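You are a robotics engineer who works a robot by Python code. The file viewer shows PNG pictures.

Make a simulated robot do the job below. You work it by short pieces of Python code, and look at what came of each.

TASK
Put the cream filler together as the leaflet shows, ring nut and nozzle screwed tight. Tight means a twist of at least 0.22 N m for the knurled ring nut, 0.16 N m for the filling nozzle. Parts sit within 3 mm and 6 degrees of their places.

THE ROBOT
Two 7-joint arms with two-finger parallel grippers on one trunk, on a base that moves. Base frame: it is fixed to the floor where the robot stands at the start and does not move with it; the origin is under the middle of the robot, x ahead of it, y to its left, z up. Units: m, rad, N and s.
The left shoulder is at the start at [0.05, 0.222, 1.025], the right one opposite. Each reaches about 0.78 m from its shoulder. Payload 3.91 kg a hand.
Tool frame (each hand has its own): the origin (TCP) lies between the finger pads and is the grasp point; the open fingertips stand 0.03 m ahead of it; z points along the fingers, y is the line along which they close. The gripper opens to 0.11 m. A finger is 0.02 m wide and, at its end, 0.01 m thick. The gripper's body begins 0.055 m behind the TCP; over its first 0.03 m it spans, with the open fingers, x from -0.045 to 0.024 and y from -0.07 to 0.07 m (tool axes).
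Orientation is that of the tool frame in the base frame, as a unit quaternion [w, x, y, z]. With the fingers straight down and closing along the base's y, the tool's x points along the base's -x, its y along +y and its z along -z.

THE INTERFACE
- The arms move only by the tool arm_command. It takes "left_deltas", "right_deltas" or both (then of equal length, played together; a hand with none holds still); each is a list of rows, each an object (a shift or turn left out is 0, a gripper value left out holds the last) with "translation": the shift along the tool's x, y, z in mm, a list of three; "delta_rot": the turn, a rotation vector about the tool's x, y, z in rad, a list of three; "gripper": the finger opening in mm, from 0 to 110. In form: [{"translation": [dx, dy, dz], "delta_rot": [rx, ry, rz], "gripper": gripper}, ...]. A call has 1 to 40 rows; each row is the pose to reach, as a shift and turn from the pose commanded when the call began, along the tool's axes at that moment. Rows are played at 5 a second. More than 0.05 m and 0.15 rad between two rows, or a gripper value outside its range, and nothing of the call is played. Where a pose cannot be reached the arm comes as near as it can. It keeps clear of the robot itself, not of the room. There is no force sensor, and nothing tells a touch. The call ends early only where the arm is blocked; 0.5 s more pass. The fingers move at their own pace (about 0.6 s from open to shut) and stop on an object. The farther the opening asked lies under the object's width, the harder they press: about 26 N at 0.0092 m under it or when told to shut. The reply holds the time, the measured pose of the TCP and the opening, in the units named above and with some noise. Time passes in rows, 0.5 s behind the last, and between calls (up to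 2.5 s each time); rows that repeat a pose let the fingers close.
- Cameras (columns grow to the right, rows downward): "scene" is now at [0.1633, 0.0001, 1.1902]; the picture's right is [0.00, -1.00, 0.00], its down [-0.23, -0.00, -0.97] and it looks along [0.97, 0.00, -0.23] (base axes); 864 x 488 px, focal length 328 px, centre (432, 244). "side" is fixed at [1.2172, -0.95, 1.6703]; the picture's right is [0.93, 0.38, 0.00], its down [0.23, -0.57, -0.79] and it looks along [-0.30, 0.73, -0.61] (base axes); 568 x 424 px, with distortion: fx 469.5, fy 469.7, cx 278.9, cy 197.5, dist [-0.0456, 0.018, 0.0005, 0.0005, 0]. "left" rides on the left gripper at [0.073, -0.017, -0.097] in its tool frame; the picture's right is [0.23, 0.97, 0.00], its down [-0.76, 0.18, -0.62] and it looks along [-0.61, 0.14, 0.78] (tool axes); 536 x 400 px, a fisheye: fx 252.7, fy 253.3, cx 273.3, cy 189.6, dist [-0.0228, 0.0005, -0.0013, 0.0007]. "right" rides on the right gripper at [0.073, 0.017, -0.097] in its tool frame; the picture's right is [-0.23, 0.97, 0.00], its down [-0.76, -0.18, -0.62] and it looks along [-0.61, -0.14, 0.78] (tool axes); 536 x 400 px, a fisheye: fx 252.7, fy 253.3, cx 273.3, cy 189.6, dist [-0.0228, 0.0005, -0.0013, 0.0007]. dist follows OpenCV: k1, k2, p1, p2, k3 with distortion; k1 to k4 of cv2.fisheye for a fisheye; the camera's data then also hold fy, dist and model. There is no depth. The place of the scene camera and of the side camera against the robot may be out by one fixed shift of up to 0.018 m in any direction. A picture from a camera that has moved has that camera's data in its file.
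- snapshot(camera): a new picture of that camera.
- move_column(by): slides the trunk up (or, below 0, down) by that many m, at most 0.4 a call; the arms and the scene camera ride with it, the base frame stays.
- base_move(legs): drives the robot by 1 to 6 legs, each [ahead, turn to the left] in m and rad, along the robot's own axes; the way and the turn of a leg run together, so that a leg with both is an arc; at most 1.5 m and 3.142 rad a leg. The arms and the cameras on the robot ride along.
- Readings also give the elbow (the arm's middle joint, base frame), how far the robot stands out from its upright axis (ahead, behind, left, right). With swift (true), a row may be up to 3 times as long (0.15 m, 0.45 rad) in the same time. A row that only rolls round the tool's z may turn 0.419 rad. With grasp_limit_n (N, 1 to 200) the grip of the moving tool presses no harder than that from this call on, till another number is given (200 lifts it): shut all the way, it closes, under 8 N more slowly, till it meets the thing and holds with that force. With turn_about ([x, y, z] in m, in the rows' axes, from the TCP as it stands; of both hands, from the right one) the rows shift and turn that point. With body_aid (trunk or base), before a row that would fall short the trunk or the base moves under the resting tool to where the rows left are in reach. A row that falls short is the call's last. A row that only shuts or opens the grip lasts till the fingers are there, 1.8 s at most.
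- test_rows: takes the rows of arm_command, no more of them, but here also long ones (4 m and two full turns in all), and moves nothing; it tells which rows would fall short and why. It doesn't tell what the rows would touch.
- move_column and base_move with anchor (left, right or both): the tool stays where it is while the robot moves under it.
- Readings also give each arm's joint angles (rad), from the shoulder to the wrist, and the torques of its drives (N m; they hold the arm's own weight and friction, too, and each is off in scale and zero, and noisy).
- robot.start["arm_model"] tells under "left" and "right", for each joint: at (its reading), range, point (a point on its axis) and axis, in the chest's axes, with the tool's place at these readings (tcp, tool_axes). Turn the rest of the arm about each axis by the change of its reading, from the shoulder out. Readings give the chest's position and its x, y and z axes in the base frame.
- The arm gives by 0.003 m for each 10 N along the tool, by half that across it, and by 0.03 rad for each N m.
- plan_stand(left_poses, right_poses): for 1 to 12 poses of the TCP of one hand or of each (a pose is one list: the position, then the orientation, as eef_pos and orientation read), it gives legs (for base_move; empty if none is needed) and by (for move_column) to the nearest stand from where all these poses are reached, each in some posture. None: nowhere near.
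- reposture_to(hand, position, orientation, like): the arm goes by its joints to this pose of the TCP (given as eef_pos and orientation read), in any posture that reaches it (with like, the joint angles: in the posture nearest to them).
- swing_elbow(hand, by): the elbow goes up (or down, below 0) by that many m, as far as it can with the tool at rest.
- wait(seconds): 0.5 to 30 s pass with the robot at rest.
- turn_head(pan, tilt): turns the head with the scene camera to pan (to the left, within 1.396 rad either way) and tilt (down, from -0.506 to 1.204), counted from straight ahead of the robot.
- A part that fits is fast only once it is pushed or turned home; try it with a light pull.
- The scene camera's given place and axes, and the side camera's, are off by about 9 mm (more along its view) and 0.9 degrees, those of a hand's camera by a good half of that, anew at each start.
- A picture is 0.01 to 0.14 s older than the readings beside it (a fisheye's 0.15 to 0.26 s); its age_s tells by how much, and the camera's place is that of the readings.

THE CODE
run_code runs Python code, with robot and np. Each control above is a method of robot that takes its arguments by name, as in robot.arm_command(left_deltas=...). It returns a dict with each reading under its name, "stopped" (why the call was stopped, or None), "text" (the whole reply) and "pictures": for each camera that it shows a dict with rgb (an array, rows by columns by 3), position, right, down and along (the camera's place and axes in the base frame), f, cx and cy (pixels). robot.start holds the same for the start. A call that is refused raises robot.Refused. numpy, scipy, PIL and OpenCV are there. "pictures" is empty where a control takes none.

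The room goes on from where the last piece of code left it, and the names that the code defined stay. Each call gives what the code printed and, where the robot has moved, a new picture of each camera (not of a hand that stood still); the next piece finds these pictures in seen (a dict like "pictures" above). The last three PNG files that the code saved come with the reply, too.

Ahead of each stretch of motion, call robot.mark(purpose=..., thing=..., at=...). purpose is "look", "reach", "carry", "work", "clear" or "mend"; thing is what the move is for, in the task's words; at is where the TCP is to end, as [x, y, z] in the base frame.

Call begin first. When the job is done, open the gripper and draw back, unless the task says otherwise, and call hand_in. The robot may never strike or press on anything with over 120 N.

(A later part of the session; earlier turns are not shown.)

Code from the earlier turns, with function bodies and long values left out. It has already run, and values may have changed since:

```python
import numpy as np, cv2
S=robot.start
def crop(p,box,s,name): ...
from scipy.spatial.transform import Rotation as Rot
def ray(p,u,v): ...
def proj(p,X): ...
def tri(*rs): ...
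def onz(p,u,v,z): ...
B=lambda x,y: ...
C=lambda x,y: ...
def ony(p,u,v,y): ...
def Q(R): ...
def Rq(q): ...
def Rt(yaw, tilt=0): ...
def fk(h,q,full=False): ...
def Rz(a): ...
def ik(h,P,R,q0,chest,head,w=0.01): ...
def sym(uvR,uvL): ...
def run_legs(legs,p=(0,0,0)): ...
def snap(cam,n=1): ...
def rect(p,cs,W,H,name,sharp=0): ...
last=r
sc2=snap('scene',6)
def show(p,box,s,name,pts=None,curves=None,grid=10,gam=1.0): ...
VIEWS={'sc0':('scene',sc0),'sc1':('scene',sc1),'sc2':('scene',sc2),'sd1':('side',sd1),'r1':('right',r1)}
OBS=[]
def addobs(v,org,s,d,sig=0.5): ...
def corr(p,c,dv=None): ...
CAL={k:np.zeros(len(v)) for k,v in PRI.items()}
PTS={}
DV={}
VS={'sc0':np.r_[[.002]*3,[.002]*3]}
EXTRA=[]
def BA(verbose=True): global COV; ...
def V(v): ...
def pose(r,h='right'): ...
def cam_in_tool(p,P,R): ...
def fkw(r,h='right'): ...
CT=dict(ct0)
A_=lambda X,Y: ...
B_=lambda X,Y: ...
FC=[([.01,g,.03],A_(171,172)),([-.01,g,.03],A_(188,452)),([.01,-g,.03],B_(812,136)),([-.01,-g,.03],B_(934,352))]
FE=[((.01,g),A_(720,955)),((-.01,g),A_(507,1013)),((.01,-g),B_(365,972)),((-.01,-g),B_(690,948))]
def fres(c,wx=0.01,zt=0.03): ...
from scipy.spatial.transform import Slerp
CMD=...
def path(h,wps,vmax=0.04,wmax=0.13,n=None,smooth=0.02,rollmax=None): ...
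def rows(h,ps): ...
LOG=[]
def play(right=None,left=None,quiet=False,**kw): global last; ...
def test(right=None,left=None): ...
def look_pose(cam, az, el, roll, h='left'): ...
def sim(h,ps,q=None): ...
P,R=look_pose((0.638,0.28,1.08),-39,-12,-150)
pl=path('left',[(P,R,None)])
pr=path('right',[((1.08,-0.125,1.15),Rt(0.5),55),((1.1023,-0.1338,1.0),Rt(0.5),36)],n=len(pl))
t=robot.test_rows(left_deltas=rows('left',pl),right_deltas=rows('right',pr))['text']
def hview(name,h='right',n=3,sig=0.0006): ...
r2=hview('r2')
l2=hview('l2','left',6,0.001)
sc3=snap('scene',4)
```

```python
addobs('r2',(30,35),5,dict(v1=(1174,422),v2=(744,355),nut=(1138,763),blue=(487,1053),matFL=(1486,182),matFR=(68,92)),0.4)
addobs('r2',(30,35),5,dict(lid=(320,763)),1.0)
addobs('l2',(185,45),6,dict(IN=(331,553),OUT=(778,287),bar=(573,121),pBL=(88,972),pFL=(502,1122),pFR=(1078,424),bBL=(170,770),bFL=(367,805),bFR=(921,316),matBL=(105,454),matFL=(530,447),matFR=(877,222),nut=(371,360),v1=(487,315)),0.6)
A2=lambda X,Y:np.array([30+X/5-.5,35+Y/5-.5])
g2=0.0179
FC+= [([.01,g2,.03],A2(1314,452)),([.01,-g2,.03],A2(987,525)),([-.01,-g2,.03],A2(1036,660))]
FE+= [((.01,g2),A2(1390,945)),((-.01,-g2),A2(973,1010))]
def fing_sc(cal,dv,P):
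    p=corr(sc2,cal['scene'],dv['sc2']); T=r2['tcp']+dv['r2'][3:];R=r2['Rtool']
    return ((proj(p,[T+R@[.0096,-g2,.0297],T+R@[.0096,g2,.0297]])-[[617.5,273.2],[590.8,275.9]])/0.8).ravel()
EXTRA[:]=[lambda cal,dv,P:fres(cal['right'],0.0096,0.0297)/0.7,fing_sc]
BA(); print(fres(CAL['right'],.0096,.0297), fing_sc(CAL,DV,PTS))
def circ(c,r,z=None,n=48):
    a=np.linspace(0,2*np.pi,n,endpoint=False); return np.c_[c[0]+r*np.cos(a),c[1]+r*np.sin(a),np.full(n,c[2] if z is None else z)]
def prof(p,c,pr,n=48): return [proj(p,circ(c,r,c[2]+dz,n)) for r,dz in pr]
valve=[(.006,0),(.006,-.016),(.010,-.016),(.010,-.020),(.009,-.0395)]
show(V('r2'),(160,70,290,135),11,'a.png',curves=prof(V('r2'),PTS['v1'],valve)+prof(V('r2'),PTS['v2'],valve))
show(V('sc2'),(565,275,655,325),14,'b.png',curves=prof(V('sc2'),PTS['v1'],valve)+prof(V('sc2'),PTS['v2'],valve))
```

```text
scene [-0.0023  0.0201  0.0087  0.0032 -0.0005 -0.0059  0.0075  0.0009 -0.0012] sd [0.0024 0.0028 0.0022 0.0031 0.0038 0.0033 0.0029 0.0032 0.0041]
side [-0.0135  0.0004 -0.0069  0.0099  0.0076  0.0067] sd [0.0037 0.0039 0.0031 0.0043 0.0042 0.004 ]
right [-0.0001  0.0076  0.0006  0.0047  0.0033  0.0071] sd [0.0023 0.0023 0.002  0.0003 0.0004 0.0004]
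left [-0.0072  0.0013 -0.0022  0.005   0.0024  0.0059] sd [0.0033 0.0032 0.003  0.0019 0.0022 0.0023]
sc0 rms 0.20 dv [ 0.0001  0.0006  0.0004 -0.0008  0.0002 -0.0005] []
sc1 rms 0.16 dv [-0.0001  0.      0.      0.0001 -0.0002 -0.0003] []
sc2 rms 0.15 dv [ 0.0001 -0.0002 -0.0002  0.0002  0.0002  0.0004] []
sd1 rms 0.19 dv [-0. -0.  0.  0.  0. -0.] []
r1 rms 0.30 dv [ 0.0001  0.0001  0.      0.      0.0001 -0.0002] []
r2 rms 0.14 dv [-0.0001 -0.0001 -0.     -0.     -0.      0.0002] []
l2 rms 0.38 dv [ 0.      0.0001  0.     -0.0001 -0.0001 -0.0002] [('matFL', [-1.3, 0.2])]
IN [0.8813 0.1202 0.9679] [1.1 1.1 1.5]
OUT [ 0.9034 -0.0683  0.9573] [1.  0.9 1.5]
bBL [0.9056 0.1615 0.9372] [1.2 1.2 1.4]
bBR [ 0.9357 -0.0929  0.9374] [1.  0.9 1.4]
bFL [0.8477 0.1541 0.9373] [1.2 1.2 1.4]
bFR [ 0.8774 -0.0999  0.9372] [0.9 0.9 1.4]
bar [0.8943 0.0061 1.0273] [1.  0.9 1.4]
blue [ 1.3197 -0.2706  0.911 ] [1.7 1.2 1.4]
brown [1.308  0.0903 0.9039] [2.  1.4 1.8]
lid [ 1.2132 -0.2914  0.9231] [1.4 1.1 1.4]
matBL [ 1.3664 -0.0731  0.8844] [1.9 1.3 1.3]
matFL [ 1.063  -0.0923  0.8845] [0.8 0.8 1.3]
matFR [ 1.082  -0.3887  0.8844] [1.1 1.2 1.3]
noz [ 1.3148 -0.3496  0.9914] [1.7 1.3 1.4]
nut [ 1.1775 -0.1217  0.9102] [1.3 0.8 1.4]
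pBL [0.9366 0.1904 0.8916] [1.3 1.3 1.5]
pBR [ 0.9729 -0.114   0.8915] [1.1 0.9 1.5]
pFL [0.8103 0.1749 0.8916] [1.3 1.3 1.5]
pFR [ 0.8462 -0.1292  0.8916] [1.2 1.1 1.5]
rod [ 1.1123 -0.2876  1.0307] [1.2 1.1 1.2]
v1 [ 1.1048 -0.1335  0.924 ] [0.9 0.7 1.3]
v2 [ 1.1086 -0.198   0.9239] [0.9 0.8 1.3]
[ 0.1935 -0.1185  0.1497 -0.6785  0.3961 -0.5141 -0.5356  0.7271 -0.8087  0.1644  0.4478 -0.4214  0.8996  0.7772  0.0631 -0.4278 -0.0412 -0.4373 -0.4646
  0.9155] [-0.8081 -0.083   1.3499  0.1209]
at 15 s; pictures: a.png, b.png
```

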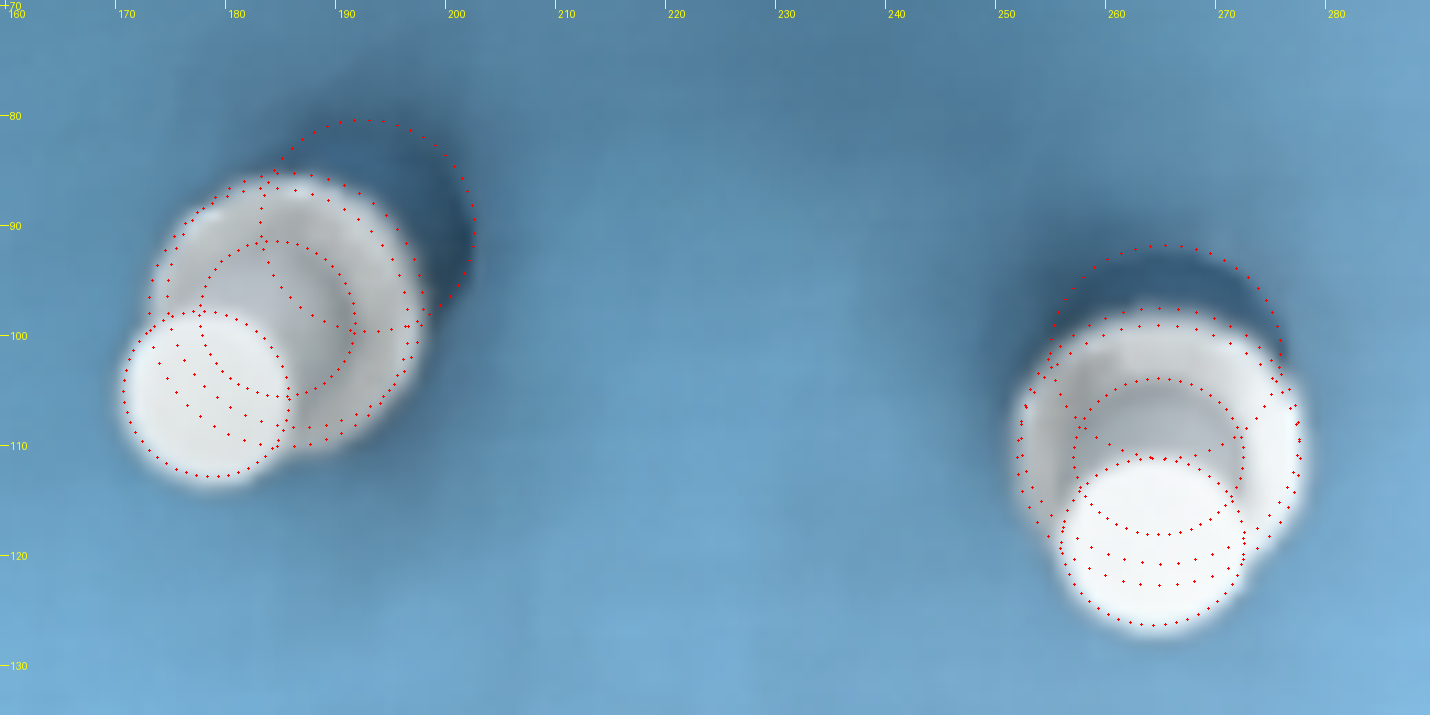

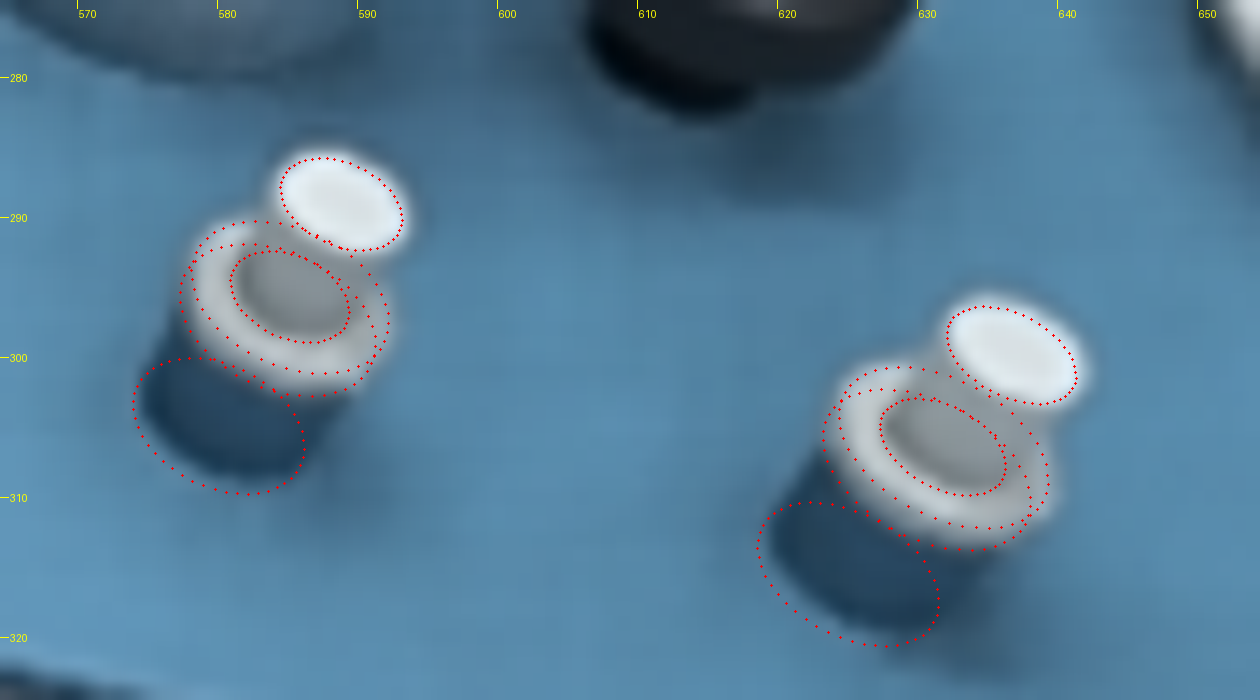

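```python
def line(h,P,n,R=None,g=None,start=None):
    P0,R0_,g0=start or CMD[h]; R=R0_ if R is None else R; g=g0 if g is None else g; P=np.array(P,float)
    sl=Slerp([0,1],Rot.from_matrix([R0_,R])); out=[]
    for i in range(1,n+1):
        u=i/n; out.append((P0+(P-P0)*u,sl(u).as_matrix(),g0+(g-g0)*u))
    return out
def hold(ps,n=1,g=None): return [(ps[0],ps[1],ps[2] if g is None else g)]*n
def up(p,dz): return np.array(p,float)+[0,0,dz]
G=np.r_[PTS['v1'][:2],0.941]; R=Rt(0.5)
ps=[(up(G,dz),R,36) for dz in (0.045,0.025,0.010,0.003,0)]; ps+=hold(ps[-1],1)+hold(ps[-1],2,2)
robot.mark(purpose="reach",thing="first valve",at=G.tolist())
r=play(right=ps)
r3=hview('r3')
robot.mark(purpose="carry",thing="first valve to the IN port",at=[0.8813,0.1202,1.005])
r=play(right=[(up(G,dz),R,2) for dz in (0.005,0.015,0.03,0.045)])
r4=hview('r4'); sc4=snap('scene',3)
show(r3,(215,90,315,190),9,'a.png');show(r4,(215,70,315,190),9,'b.png');show(sc4,(555,230,665,330),9,'c.png')
```

```text
right t 16.8 cmd [ 1.1048 -0.1335  0.941 ] err mm [-0.1  2.   0.9] fk [-2.5  0.6  1.3] rot [0.    0.    0.001] gap 0.0115 
   q [1.869, 1.077, -2.169, 1.937, 1.585, -1.208, 0.826] tau [7.6, -1.63, 7.17, 0.14, 0.02, 0.01, -0.08] chest [0.6082, -0.0725, 1.1987]
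!! None ["right joints allow a turn about the tool's z of: [2.094, -3.84]"]
r3 tcp [ 1.104  -0.1328  0.9415] cands-cmd mm [[-0.6, 0.3, -0.1], [-0.1, 2.0, 0.9], [-2.5, 0.6, 1.3]] rot [0.0006 0.0003 0.0014]
right t 18.0 cmd [ 1.1048 -0.1335  0.986 ] err mm [-0.6  0.7  1.9] fk [-1.6  0.6  1.9] rot [0.    0.    0.001] gap 0.0115 
   q [1.953, 1.107, -2.108, 1.958, 1.656, -1.328, 0.805] tau [7.8, -1.76, 7.25, -0.16, 0.01, -0.07, -0.09] chest [0.6082, -0.0724, 1.1986]
!! None ["right joints allow a turn about the tool's z of: [2.094, -3.665]"]
r4 tcp [ 1.1043 -0.1333  0.9874] cands-cmd mm [[0.4, -0.3, 1.7], [-0.6, 0.7, 1.9], [-1.6, 0.6, 1.9]] rot [ 0.0023 -0.0009  0.001 ]
at 18 s; pictures: scene, right, side, a.png, b.png, c.png
```

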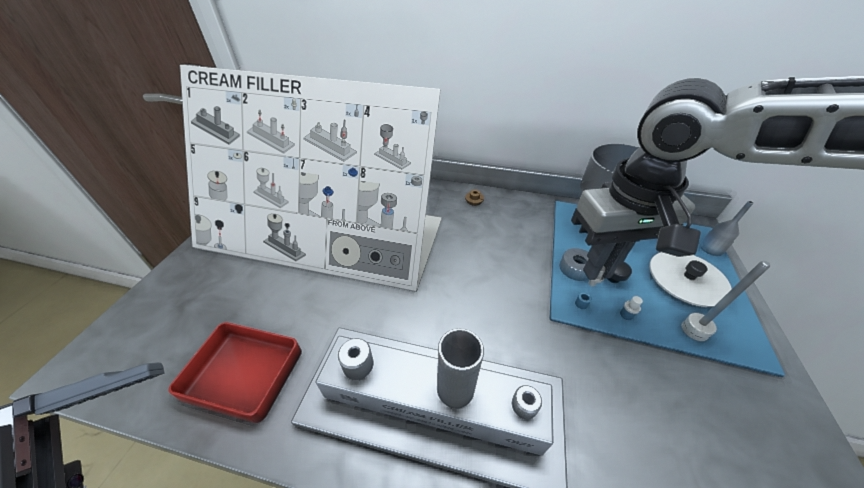

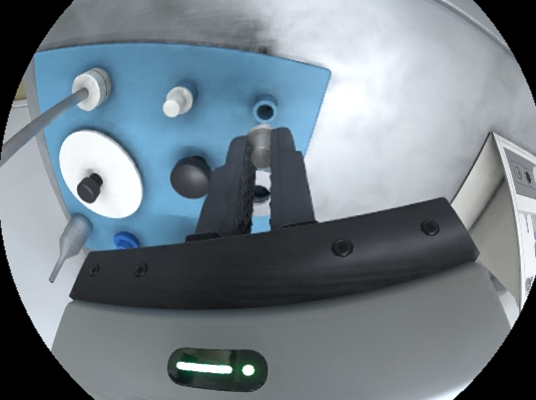

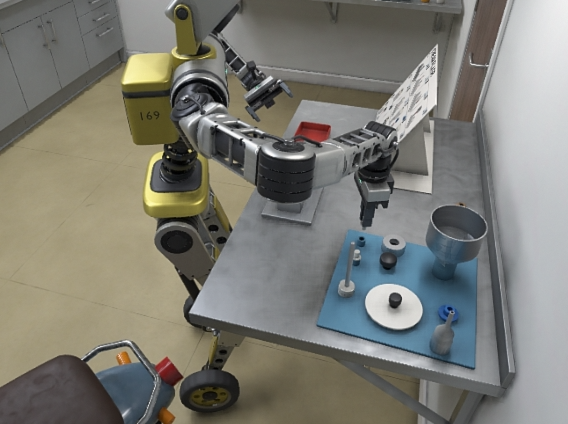

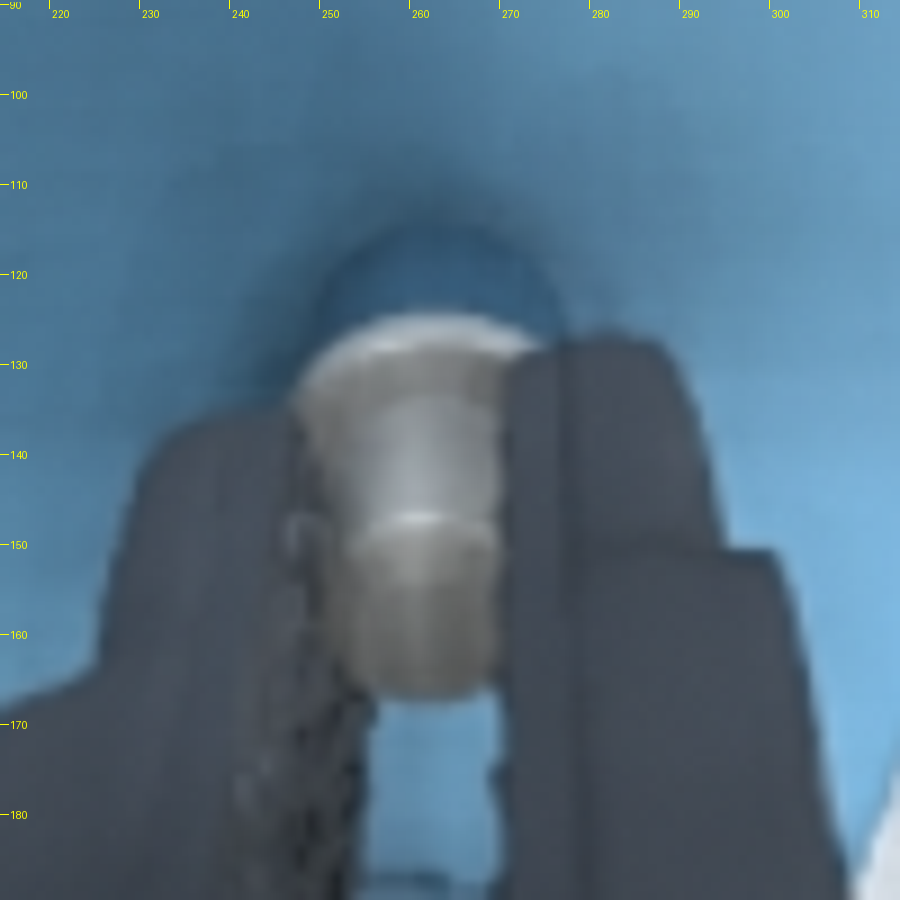

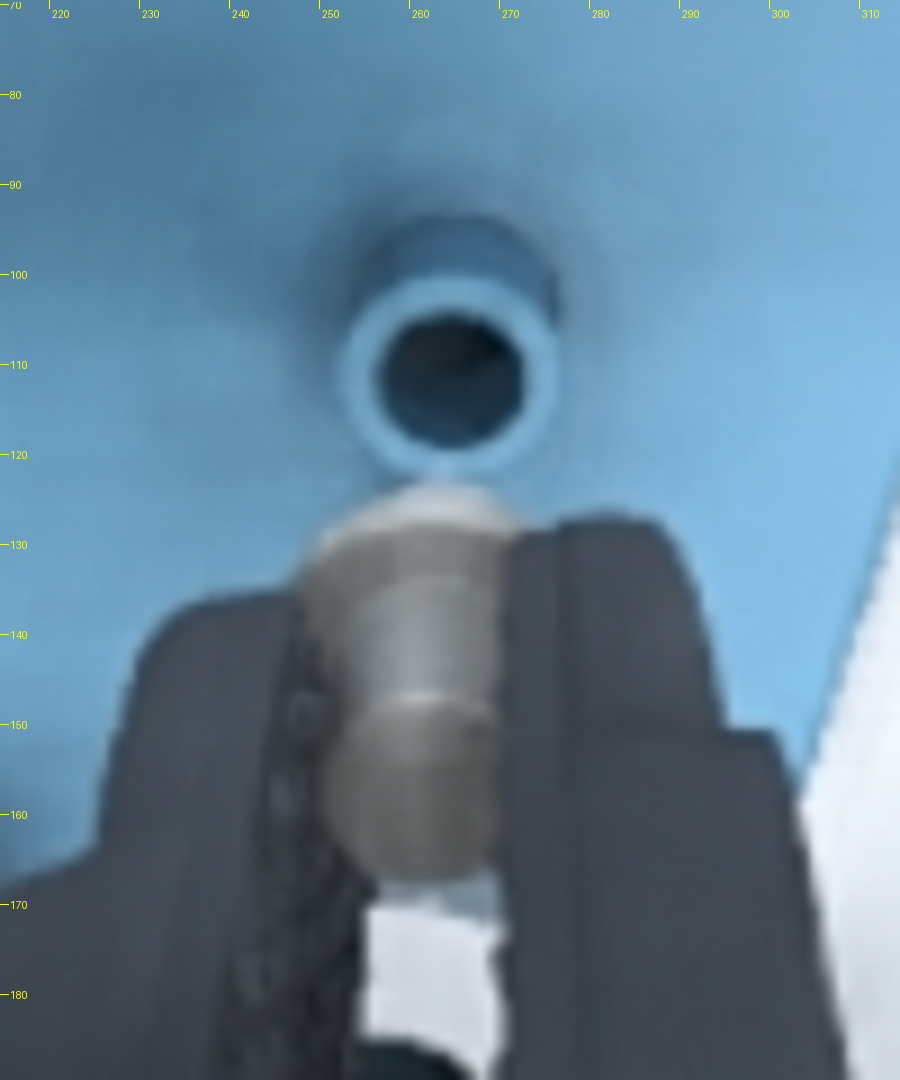

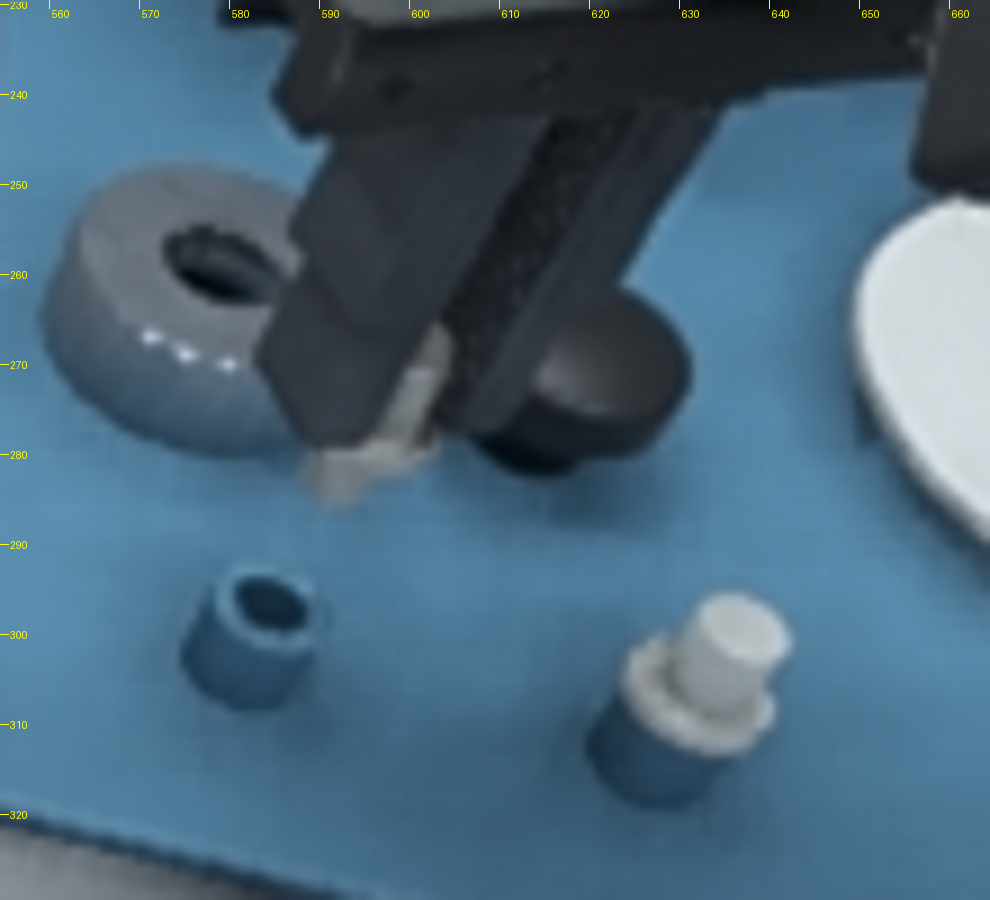

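```python
_play=play
def play(right=None,left=None,quiet=False,**kw):
    global last
    d={}
    if right and left:
        n=max(len(right),len(left)); right=right+[right[-1]]*(n-len(right)); left=left+[left[-1]]*(n-len(left))
    if right: d['right_deltas']=rows('right',right)
    if left: d['left_deltas']=rows('left',left)
    r=robot.arm_command(**d,**kw); last=r
    for h,ps in (('right',right),('left',left)):
        if not ps: continue
        CMD[h]=[np.array(ps[-1][0]),ps[-1][1],ps[-1][2]]
        P,R=pose(r,h); e=P-CMD[h][0]; er=Rot.from_matrix(R@CMD[h][1].T).as_rotvec()
        LOG.append((h,CMD[h][0],CMD[h][1],{k:v for k,v in r.items() if k!='pictures'}))
        if not quiet: print(h,'t',r['time_s'],'cmd',CMD[h][0],'err mm',np.round(e*1000,1),'fk',np.round((fkw(r,h)[0]-CMD[h][0])*1000,1),'rot',np.round(er,3),'gap',r[h+'_finger_gap'],'\n   q',r[h+'_joint angles'],'tau',r[h+'_joint torques'],'chest z',r['chest position'][2])
    extra=[l for l in r['text'].split('\n') if l.split(':')[0] not in S and 'allow a turn' not in l]
    if r['stopped'] or extra: print('!!',r['stopped'],extra)
    return r
def ok(ps,h='right',**kw):
    t=robot.test_rows(**{h+'_deltas':rows(h,ps)},**kw)['text']
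    if 'every row' not in t: print('TEST:',t)
    return 'every row' in t
addobs('r4',(215,70),9,dict(st1=(452,380)),0.3); addobs('sc2',(555,230),9,dict(st1=(272,604)),0.4)
H=np.r_[PTS['IN'][:2],1.04]
ps=path('right',[((1.06,-0.07,1.06),Rt(0.6),None),((0.92,0.095,1.085),Rt(0.9),None),(H,Rt(0.95),None)])
if ok(ps):
    r=play(right=ps)
    r5=hview('r5'); l5=snap('left',5); sc5=snap('scene',3)
    show(V('r5'),(130,30,340,190),7,'a.png',pts=proj(V('r5'),[PTS[k] for k in ('IN','OUT','bar','bBL','bFL','pBL','pFL')]))
    show(l5,(200,80,280,175),10,'b.png'); show(sc5,(300,290,400,390),9,'c.png')
```

```text
right t 20.8 cmd [0.8813 0.1202 1.04  ] err mm [-0.   0.1 -0.2] fk [-0.4  0.7 -1.4] rot [ 0.001 -0.002  0.001] gap 0.0115 
   q [1.939, 0.138, -1.815, 1.859, 1.878, -1.295, 1.192] tau [8.73, 1.81, 7.25, -1.29, -0.01, 0.01, -0.09] chest z 1.1984
r5 tcp [0.8812 0.1201 1.0396] cands-cmd mm [[-0.0, -1.5, 0.1], [-0.0, 0.1, -0.2], [-0.4, 0.7, -1.4]] rot [ 0.0012 -0.0005  0.0009]
at 21 s; pictures: scene, right, side, a.png, b.png, c.png
```

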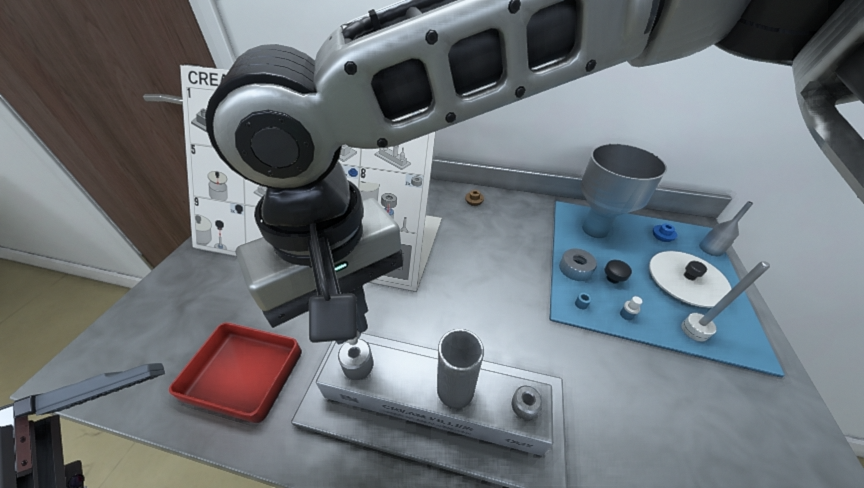

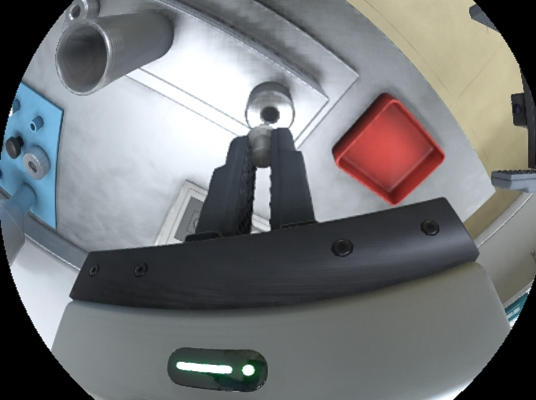

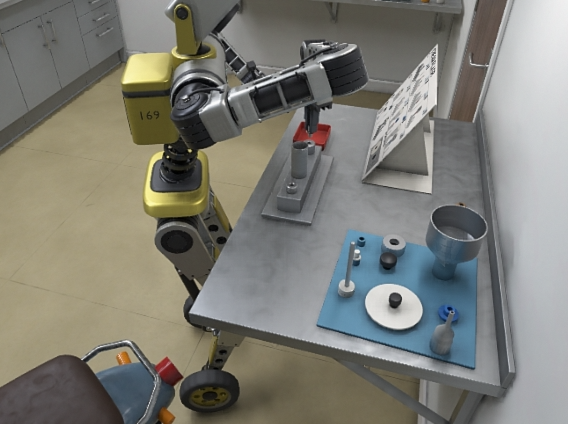

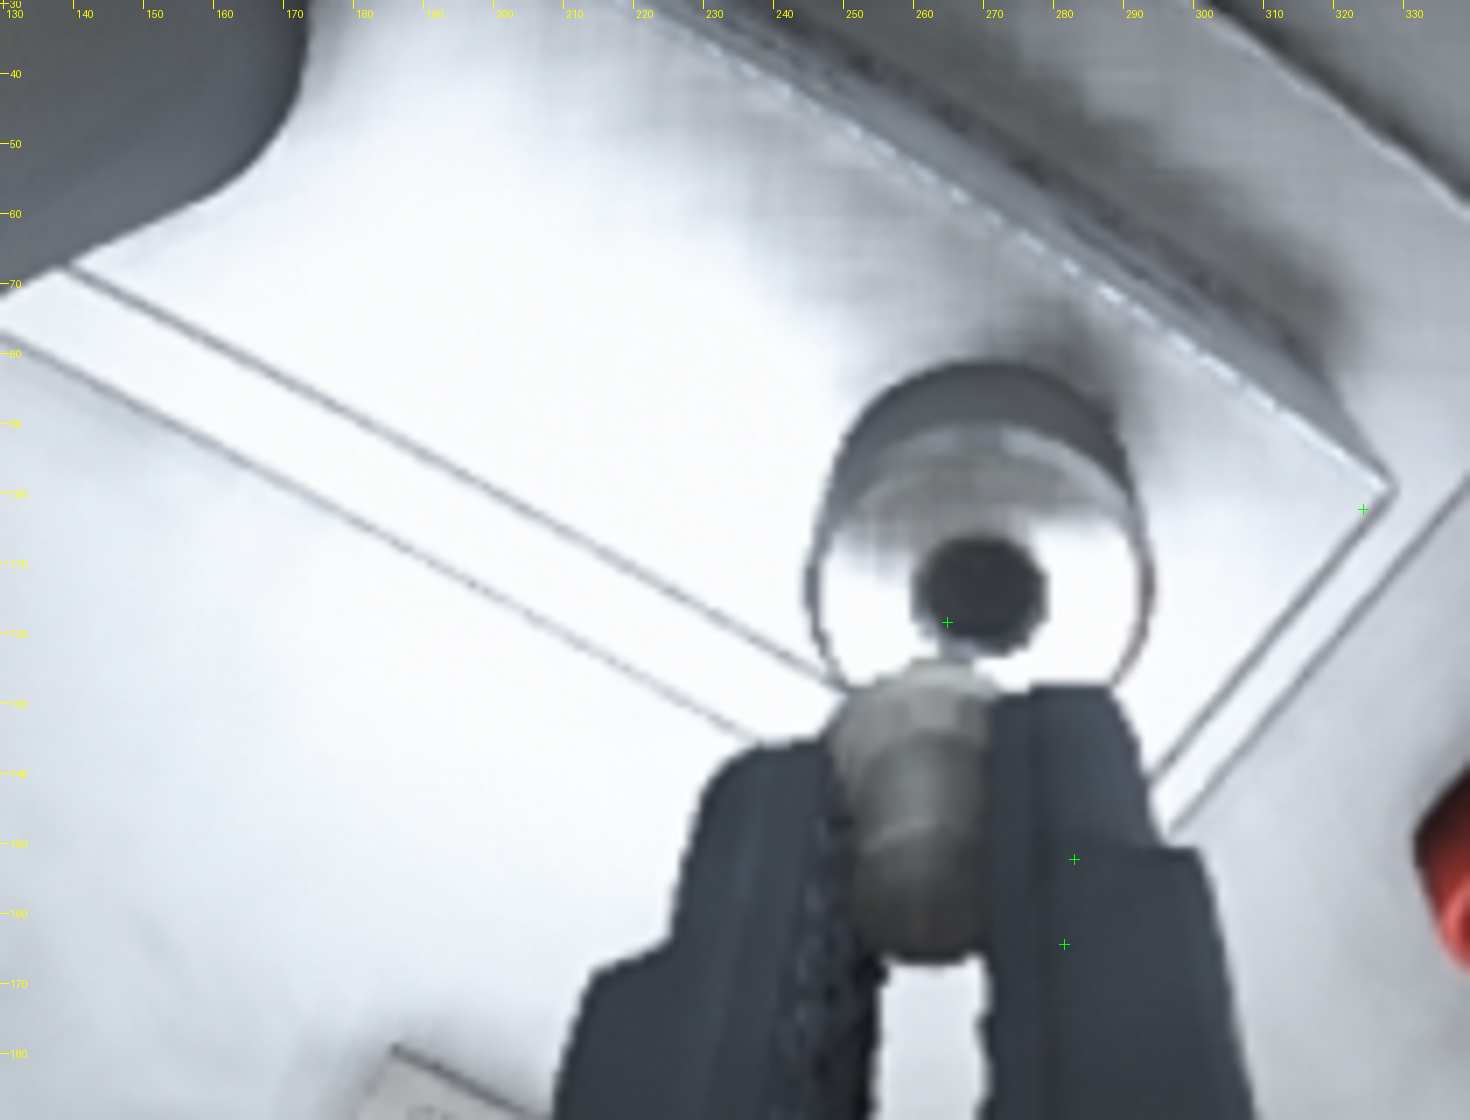

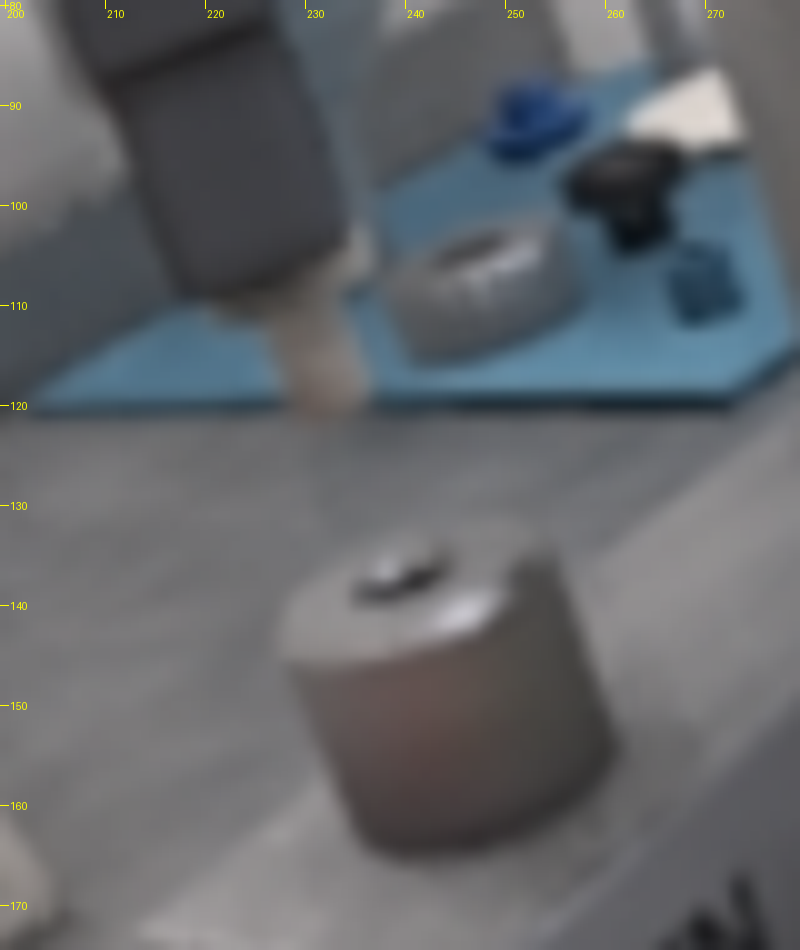

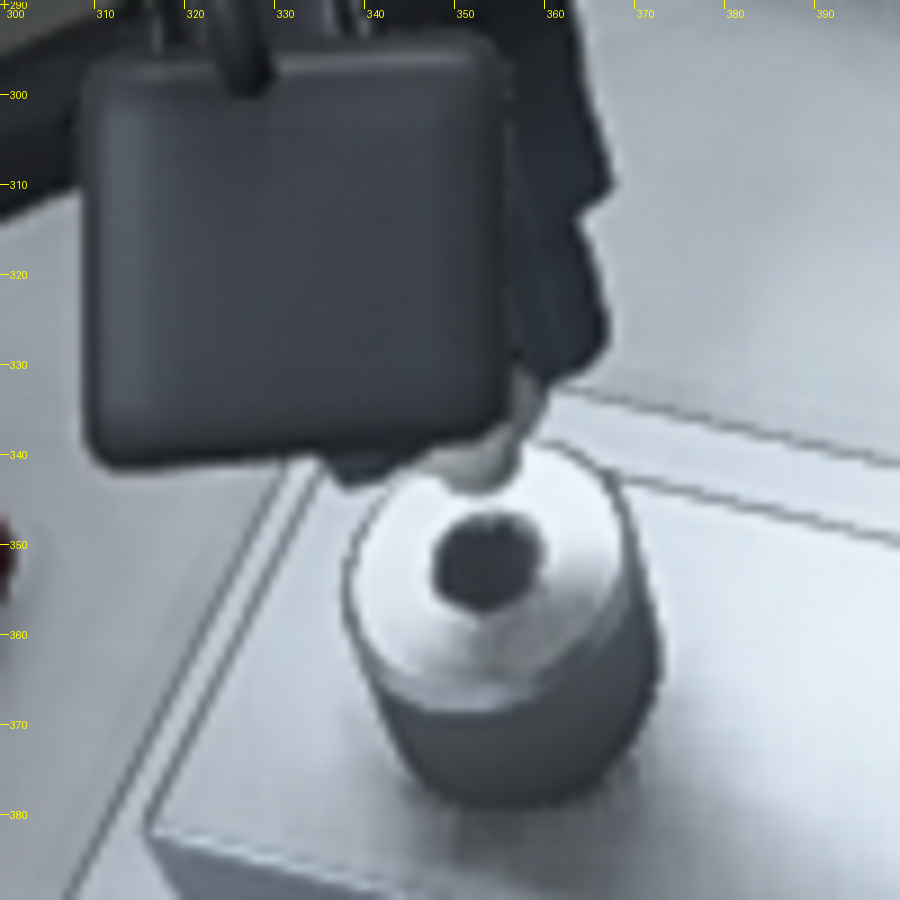

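```python
show(V('r5'),(0,0,200,230),6,'a.png',pts=proj(V('r5'),[PTS[k] for k in PTS]))
show(V('r5'),(170,0,400,200),6,'b.png',pts=proj(V('r5'),[PTS[k] for k in PTS]))
```

```text
at 21 s; pictures: a.png, b.png
```

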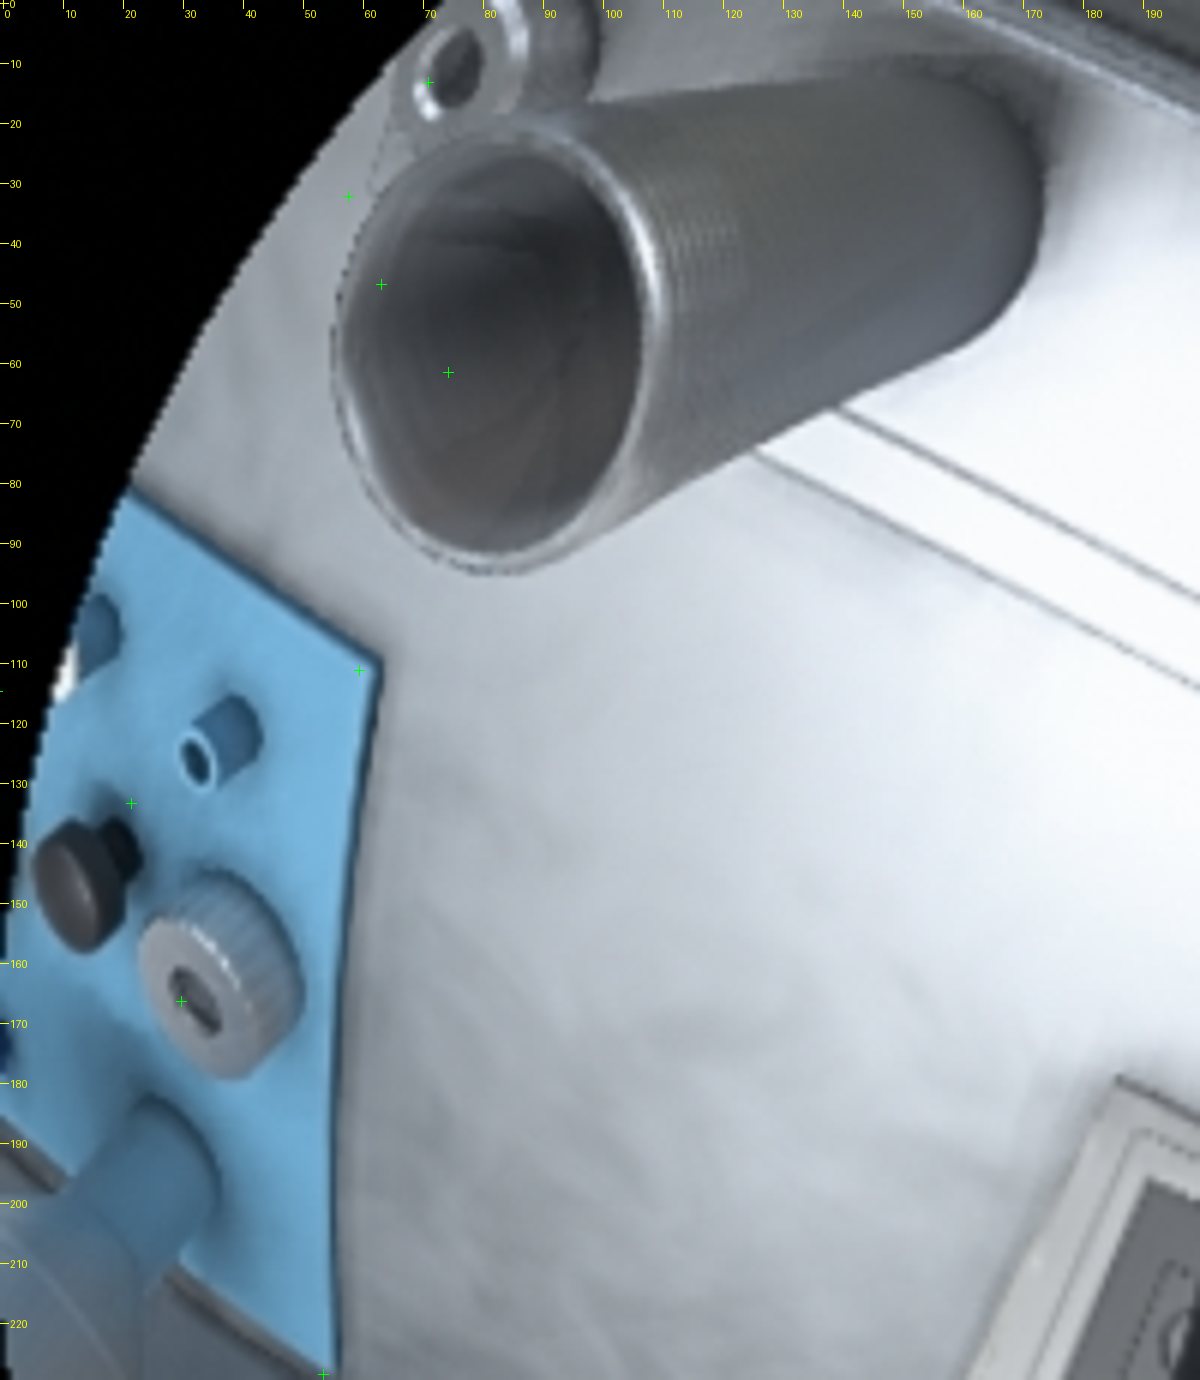

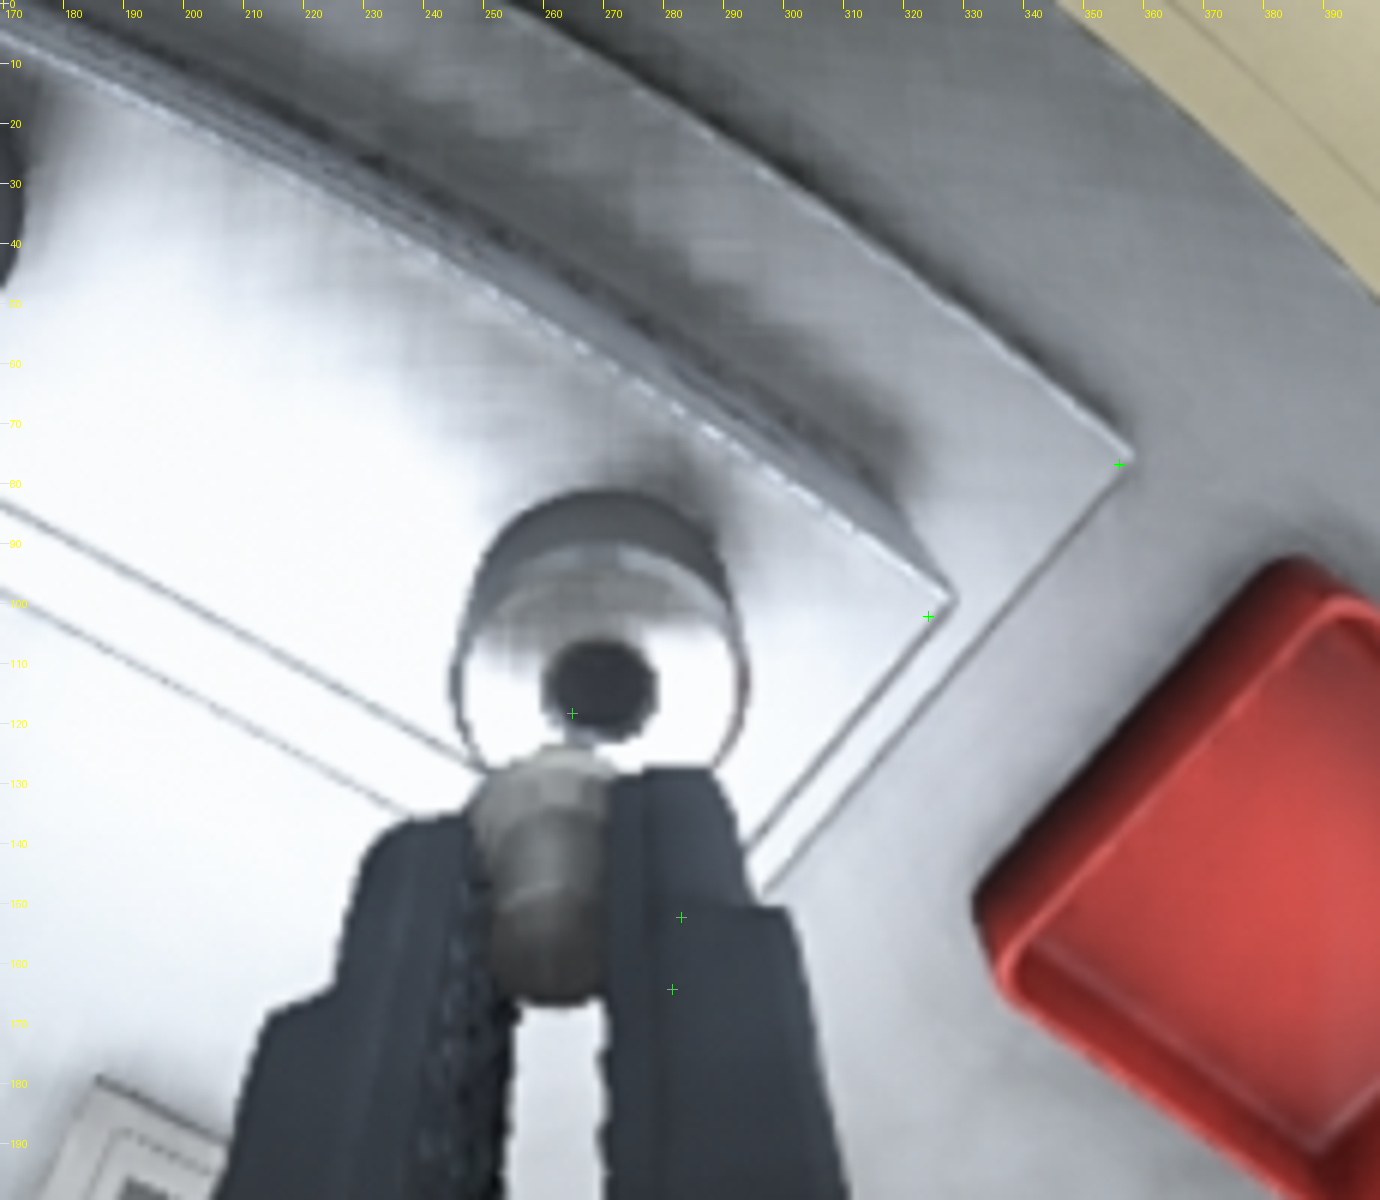

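```python
def px(org,s,X,Y): return np.array([org[0]+X/s-.5,org[1]+Y/s-.5])
def cfit(p,uvs,z):
    Q_=np.array([onz(p,*uv,z)[:2] for uv in uvs]); A=np.c_[2*Q_,np.ones(len(Q_))]; s=np.linalg.lstsq(A,(Q_**2).sum(1),rcond=None)[0]
    r=np.sqrt(s[2]+s[0]**2+s[1]**2); return np.array([s[0],s[1],z]),r,np.linalg.norm(Q_-s[:2],axis=1)-r
c,rr,e=cfit(V('r5'),[px((0,0),6,*q) for q in [(525,152),(495,552),(344,350),(643,330),(400,215),(600,200),(590,495),(385,485)]],PTS['bar'][2]);print(c,rr,e)
OBS.append(('r5','bar',proj(V('r5'),c)[0],0.7))
addobs('r5',(0,0),6,dict(OUT=(450,72),matFL=(376,669),matBL=(333,1378),st1=(196,761),nut=(195,1003)),0.5)
addobs('r5',(170,0),6,dict(IN=(599,691),bFL=(952,600),pFL=(1133,459)),0.4)
VS['r5']=np.r_[[.003]*3,[.003]*3]; VS['r4']=np.r_[[.001]*3,[.001]*3]
BA()
```

```text
[0.8911 0.0091 1.0273] 0.017896790777713535 [ 0.0001  0.      0.0006  0.0002 -0.0008  0.0002 -0.0004 -0.0001]
scene [-0.0028  0.0196  0.0084  0.0033 -0.0007 -0.0057  0.0067  0.0007 -0.0012] sd [0.0023 0.0027 0.0022 0.0031 0.0037 0.0033 0.0029 0.0032 0.0041]
side [-0.0135 -0.0004 -0.0069  0.0102  0.0076  0.0061] sd [0.0037 0.0038 0.0031 0.0042 0.0041 0.0039]
right [0.0013 0.0076 0.0008 0.0047 0.0035 0.007 ] sd [0.0022 0.0022 0.002  0.0003 0.0004 0.0004]
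left [-0.0077  0.0008 -0.0025  0.0058  0.0024  0.0054] sd [0.0032 0.0031 0.003  0.0019 0.0021 0.0022]
sc0 rms 0.19 dv [ 0.0002  0.0006  0.0003 -0.0008  0.     -0.0004] []
sc1 rms 0.24 dv [-0.0001  0.      0.      0.0001 -0.0002 -0.0003] []
sc2 rms 0.18 dv [ 0.0001 -0.0002 -0.0002  0.0002  0.0002  0.0004] []
sd1 rms 0.19 dv [-0. -0.  0.  0.  0. -0.] []
r1 rms 0.31 dv [ 0.0001  0.      0.0003 -0.      0.0002 -0.0001] []
r2 rms 0.15 dv [ 0.     -0.      0.     -0.0003  0.     -0.    ] []
l2 rms 0.41 dv [ 0.0001  0.0001  0.     -0.0001 -0.0001 -0.0002] [('matFL', [-1.4, 0.2])]
r4 rms 0.03 dv [-0.     -0.0001 -0.      0.0006 -0.      0.0002] []
r5 rms 0.29 dv [-0.0011  0.0011 -0.0058  0.0023 -0.0011  0.002 ] []
IN [0.8803 0.1198 0.9678] [1.  1.  1.4]
OUT [ 0.9027 -0.0684  0.9573] [0.9 0.8 1.3]
bBL [0.9048 0.1615 0.9372] [1.1 1.2 1.3]
bBR [ 0.935  -0.093   0.9373] [0.9 0.9 1.3]
bFL [0.8466 0.154  0.9373] [1.1 1.2 1.3]
bFR [ 0.8768 -0.1     0.9372] [0.9 0.9 1.3]
bar [0.8939 0.006  1.0272] [0.9 0.8 1.2]
blue [ 1.3194 -0.2706  0.9105] [1.7 1.1 1.3]
brown [1.3074 0.0905 0.9035] [2.  1.4 1.7]
lid [ 1.2129 -0.2914  0.9227] [1.4 1.1 1.3]
matBL [ 1.3661 -0.073   0.8841] [1.8 1.2 1.2]
matFL [ 1.0626 -0.0921  0.8842] [0.8 0.7 1.2]
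matFR [ 1.0816 -0.3889  0.8841] [1.  1.2 1.2]
noz [ 1.3146 -0.3496  0.991 ] [1.6 1.3 1.3]
nut [ 1.1772 -0.1216  0.9099] [1.2 0.7 1.3]
pBL [0.9358 0.1904 0.8914] [1.2 1.3 1.4]
pBR [ 0.9723 -0.1141  0.8913] [1.  0.9 1.4]
pFL [0.8097 0.175  0.8914] [1.2 1.3 1.4]
pFR [ 0.8455 -0.1294  0.8914] [1.2 1.1 1.4]
rod [ 1.1119 -0.2877  1.0305] [1.2 1.  1.1]
st1 [ 1.1044 -0.1336  0.9045] [1.5 0.8 2. ]
v1 [ 1.1044 -0.1335  0.9238] [0.9 0.7 1.2]
v2 [ 1.1082 -0.198   0.9237] [0.9 0.7 1.3]
at 21 s; pictures: none, as the robot has not moved
```

```python
def CTc(): return corr(CT,CAL['right'])
def toolpose(v):
    p=V(v); c=CTc(); Rw=np.array([p['right'],p['down'],p['along']]).T; Rc=np.array([c['right'],c['down'],c['along']]).T
    R=Rw@Rc.T; return p['position']-R@c['position'],R
for v in ('r2','r4','r5'):
    T,R=toolpose(v); print(v,T,T-VIEWS[v][1]['cmd'],R[:,2])
vt=onz(CTc(),261.3,157.2,0.0175); print('valve top in tool',vt)
print('stand hole in tool',onz(CTc(),*px((215,70),9,452,380),0.0829))
T,R=toolpose('r5'); print('IN in tool',R.T@(PTS['IN']-T))
vloc=np.array([vt[0],vt[1],0.0175])
cur=lambda p:[proj(p,circ(T+R@(vloc+[0,0,dz]),r,n=24)) for r,dz in [(.01,.016),(.01,.02),(.005,.02),(.005,.035)]]+[proj(p,circ(PTS['IN'],r,PTS['IN'][2]+dz,36)) for r,dz in [(.0062,0),(.0175,-.001),(.0175,-.03)]]
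def W(v,p): 
    q=V(v); q['rgb']=p['rgb']; return q
show(W('l2',l5),(205,90,275,170),12,'a.png',curves=cur(V('l2')))
show(W('sc2',sc5),(325,315,385,385),14,'b.png',curves=cur(V('sc2')))
show(V('r5'),(235,75,305,175),10,'c.png',curves=cur(V('r5')))
```

```text
r2 [ 1.1021 -0.1337  1.0003] [-0.0002  0.0001  0.0003] [ 0.0001  0.0008 -1.    ]
r4 [ 1.1049 -0.1333  0.9876] [0.0002 0.0002 0.0016] [ 0.001   0.0023 -1.    ]
r5 [0.8837 0.1185 1.0415] [ 0.0023 -0.0017  0.0015] [-0.0006  0.0001 -1.    ]
valve top in tool [ 0.0008 -0.0004  0.0175]
stand hole in tool [ 0.0009 -0.0001  0.0829]
IN in tool [0.0009 0.0035 0.0737]
at 21 s; pictures: a.png, b.png, c.png
```

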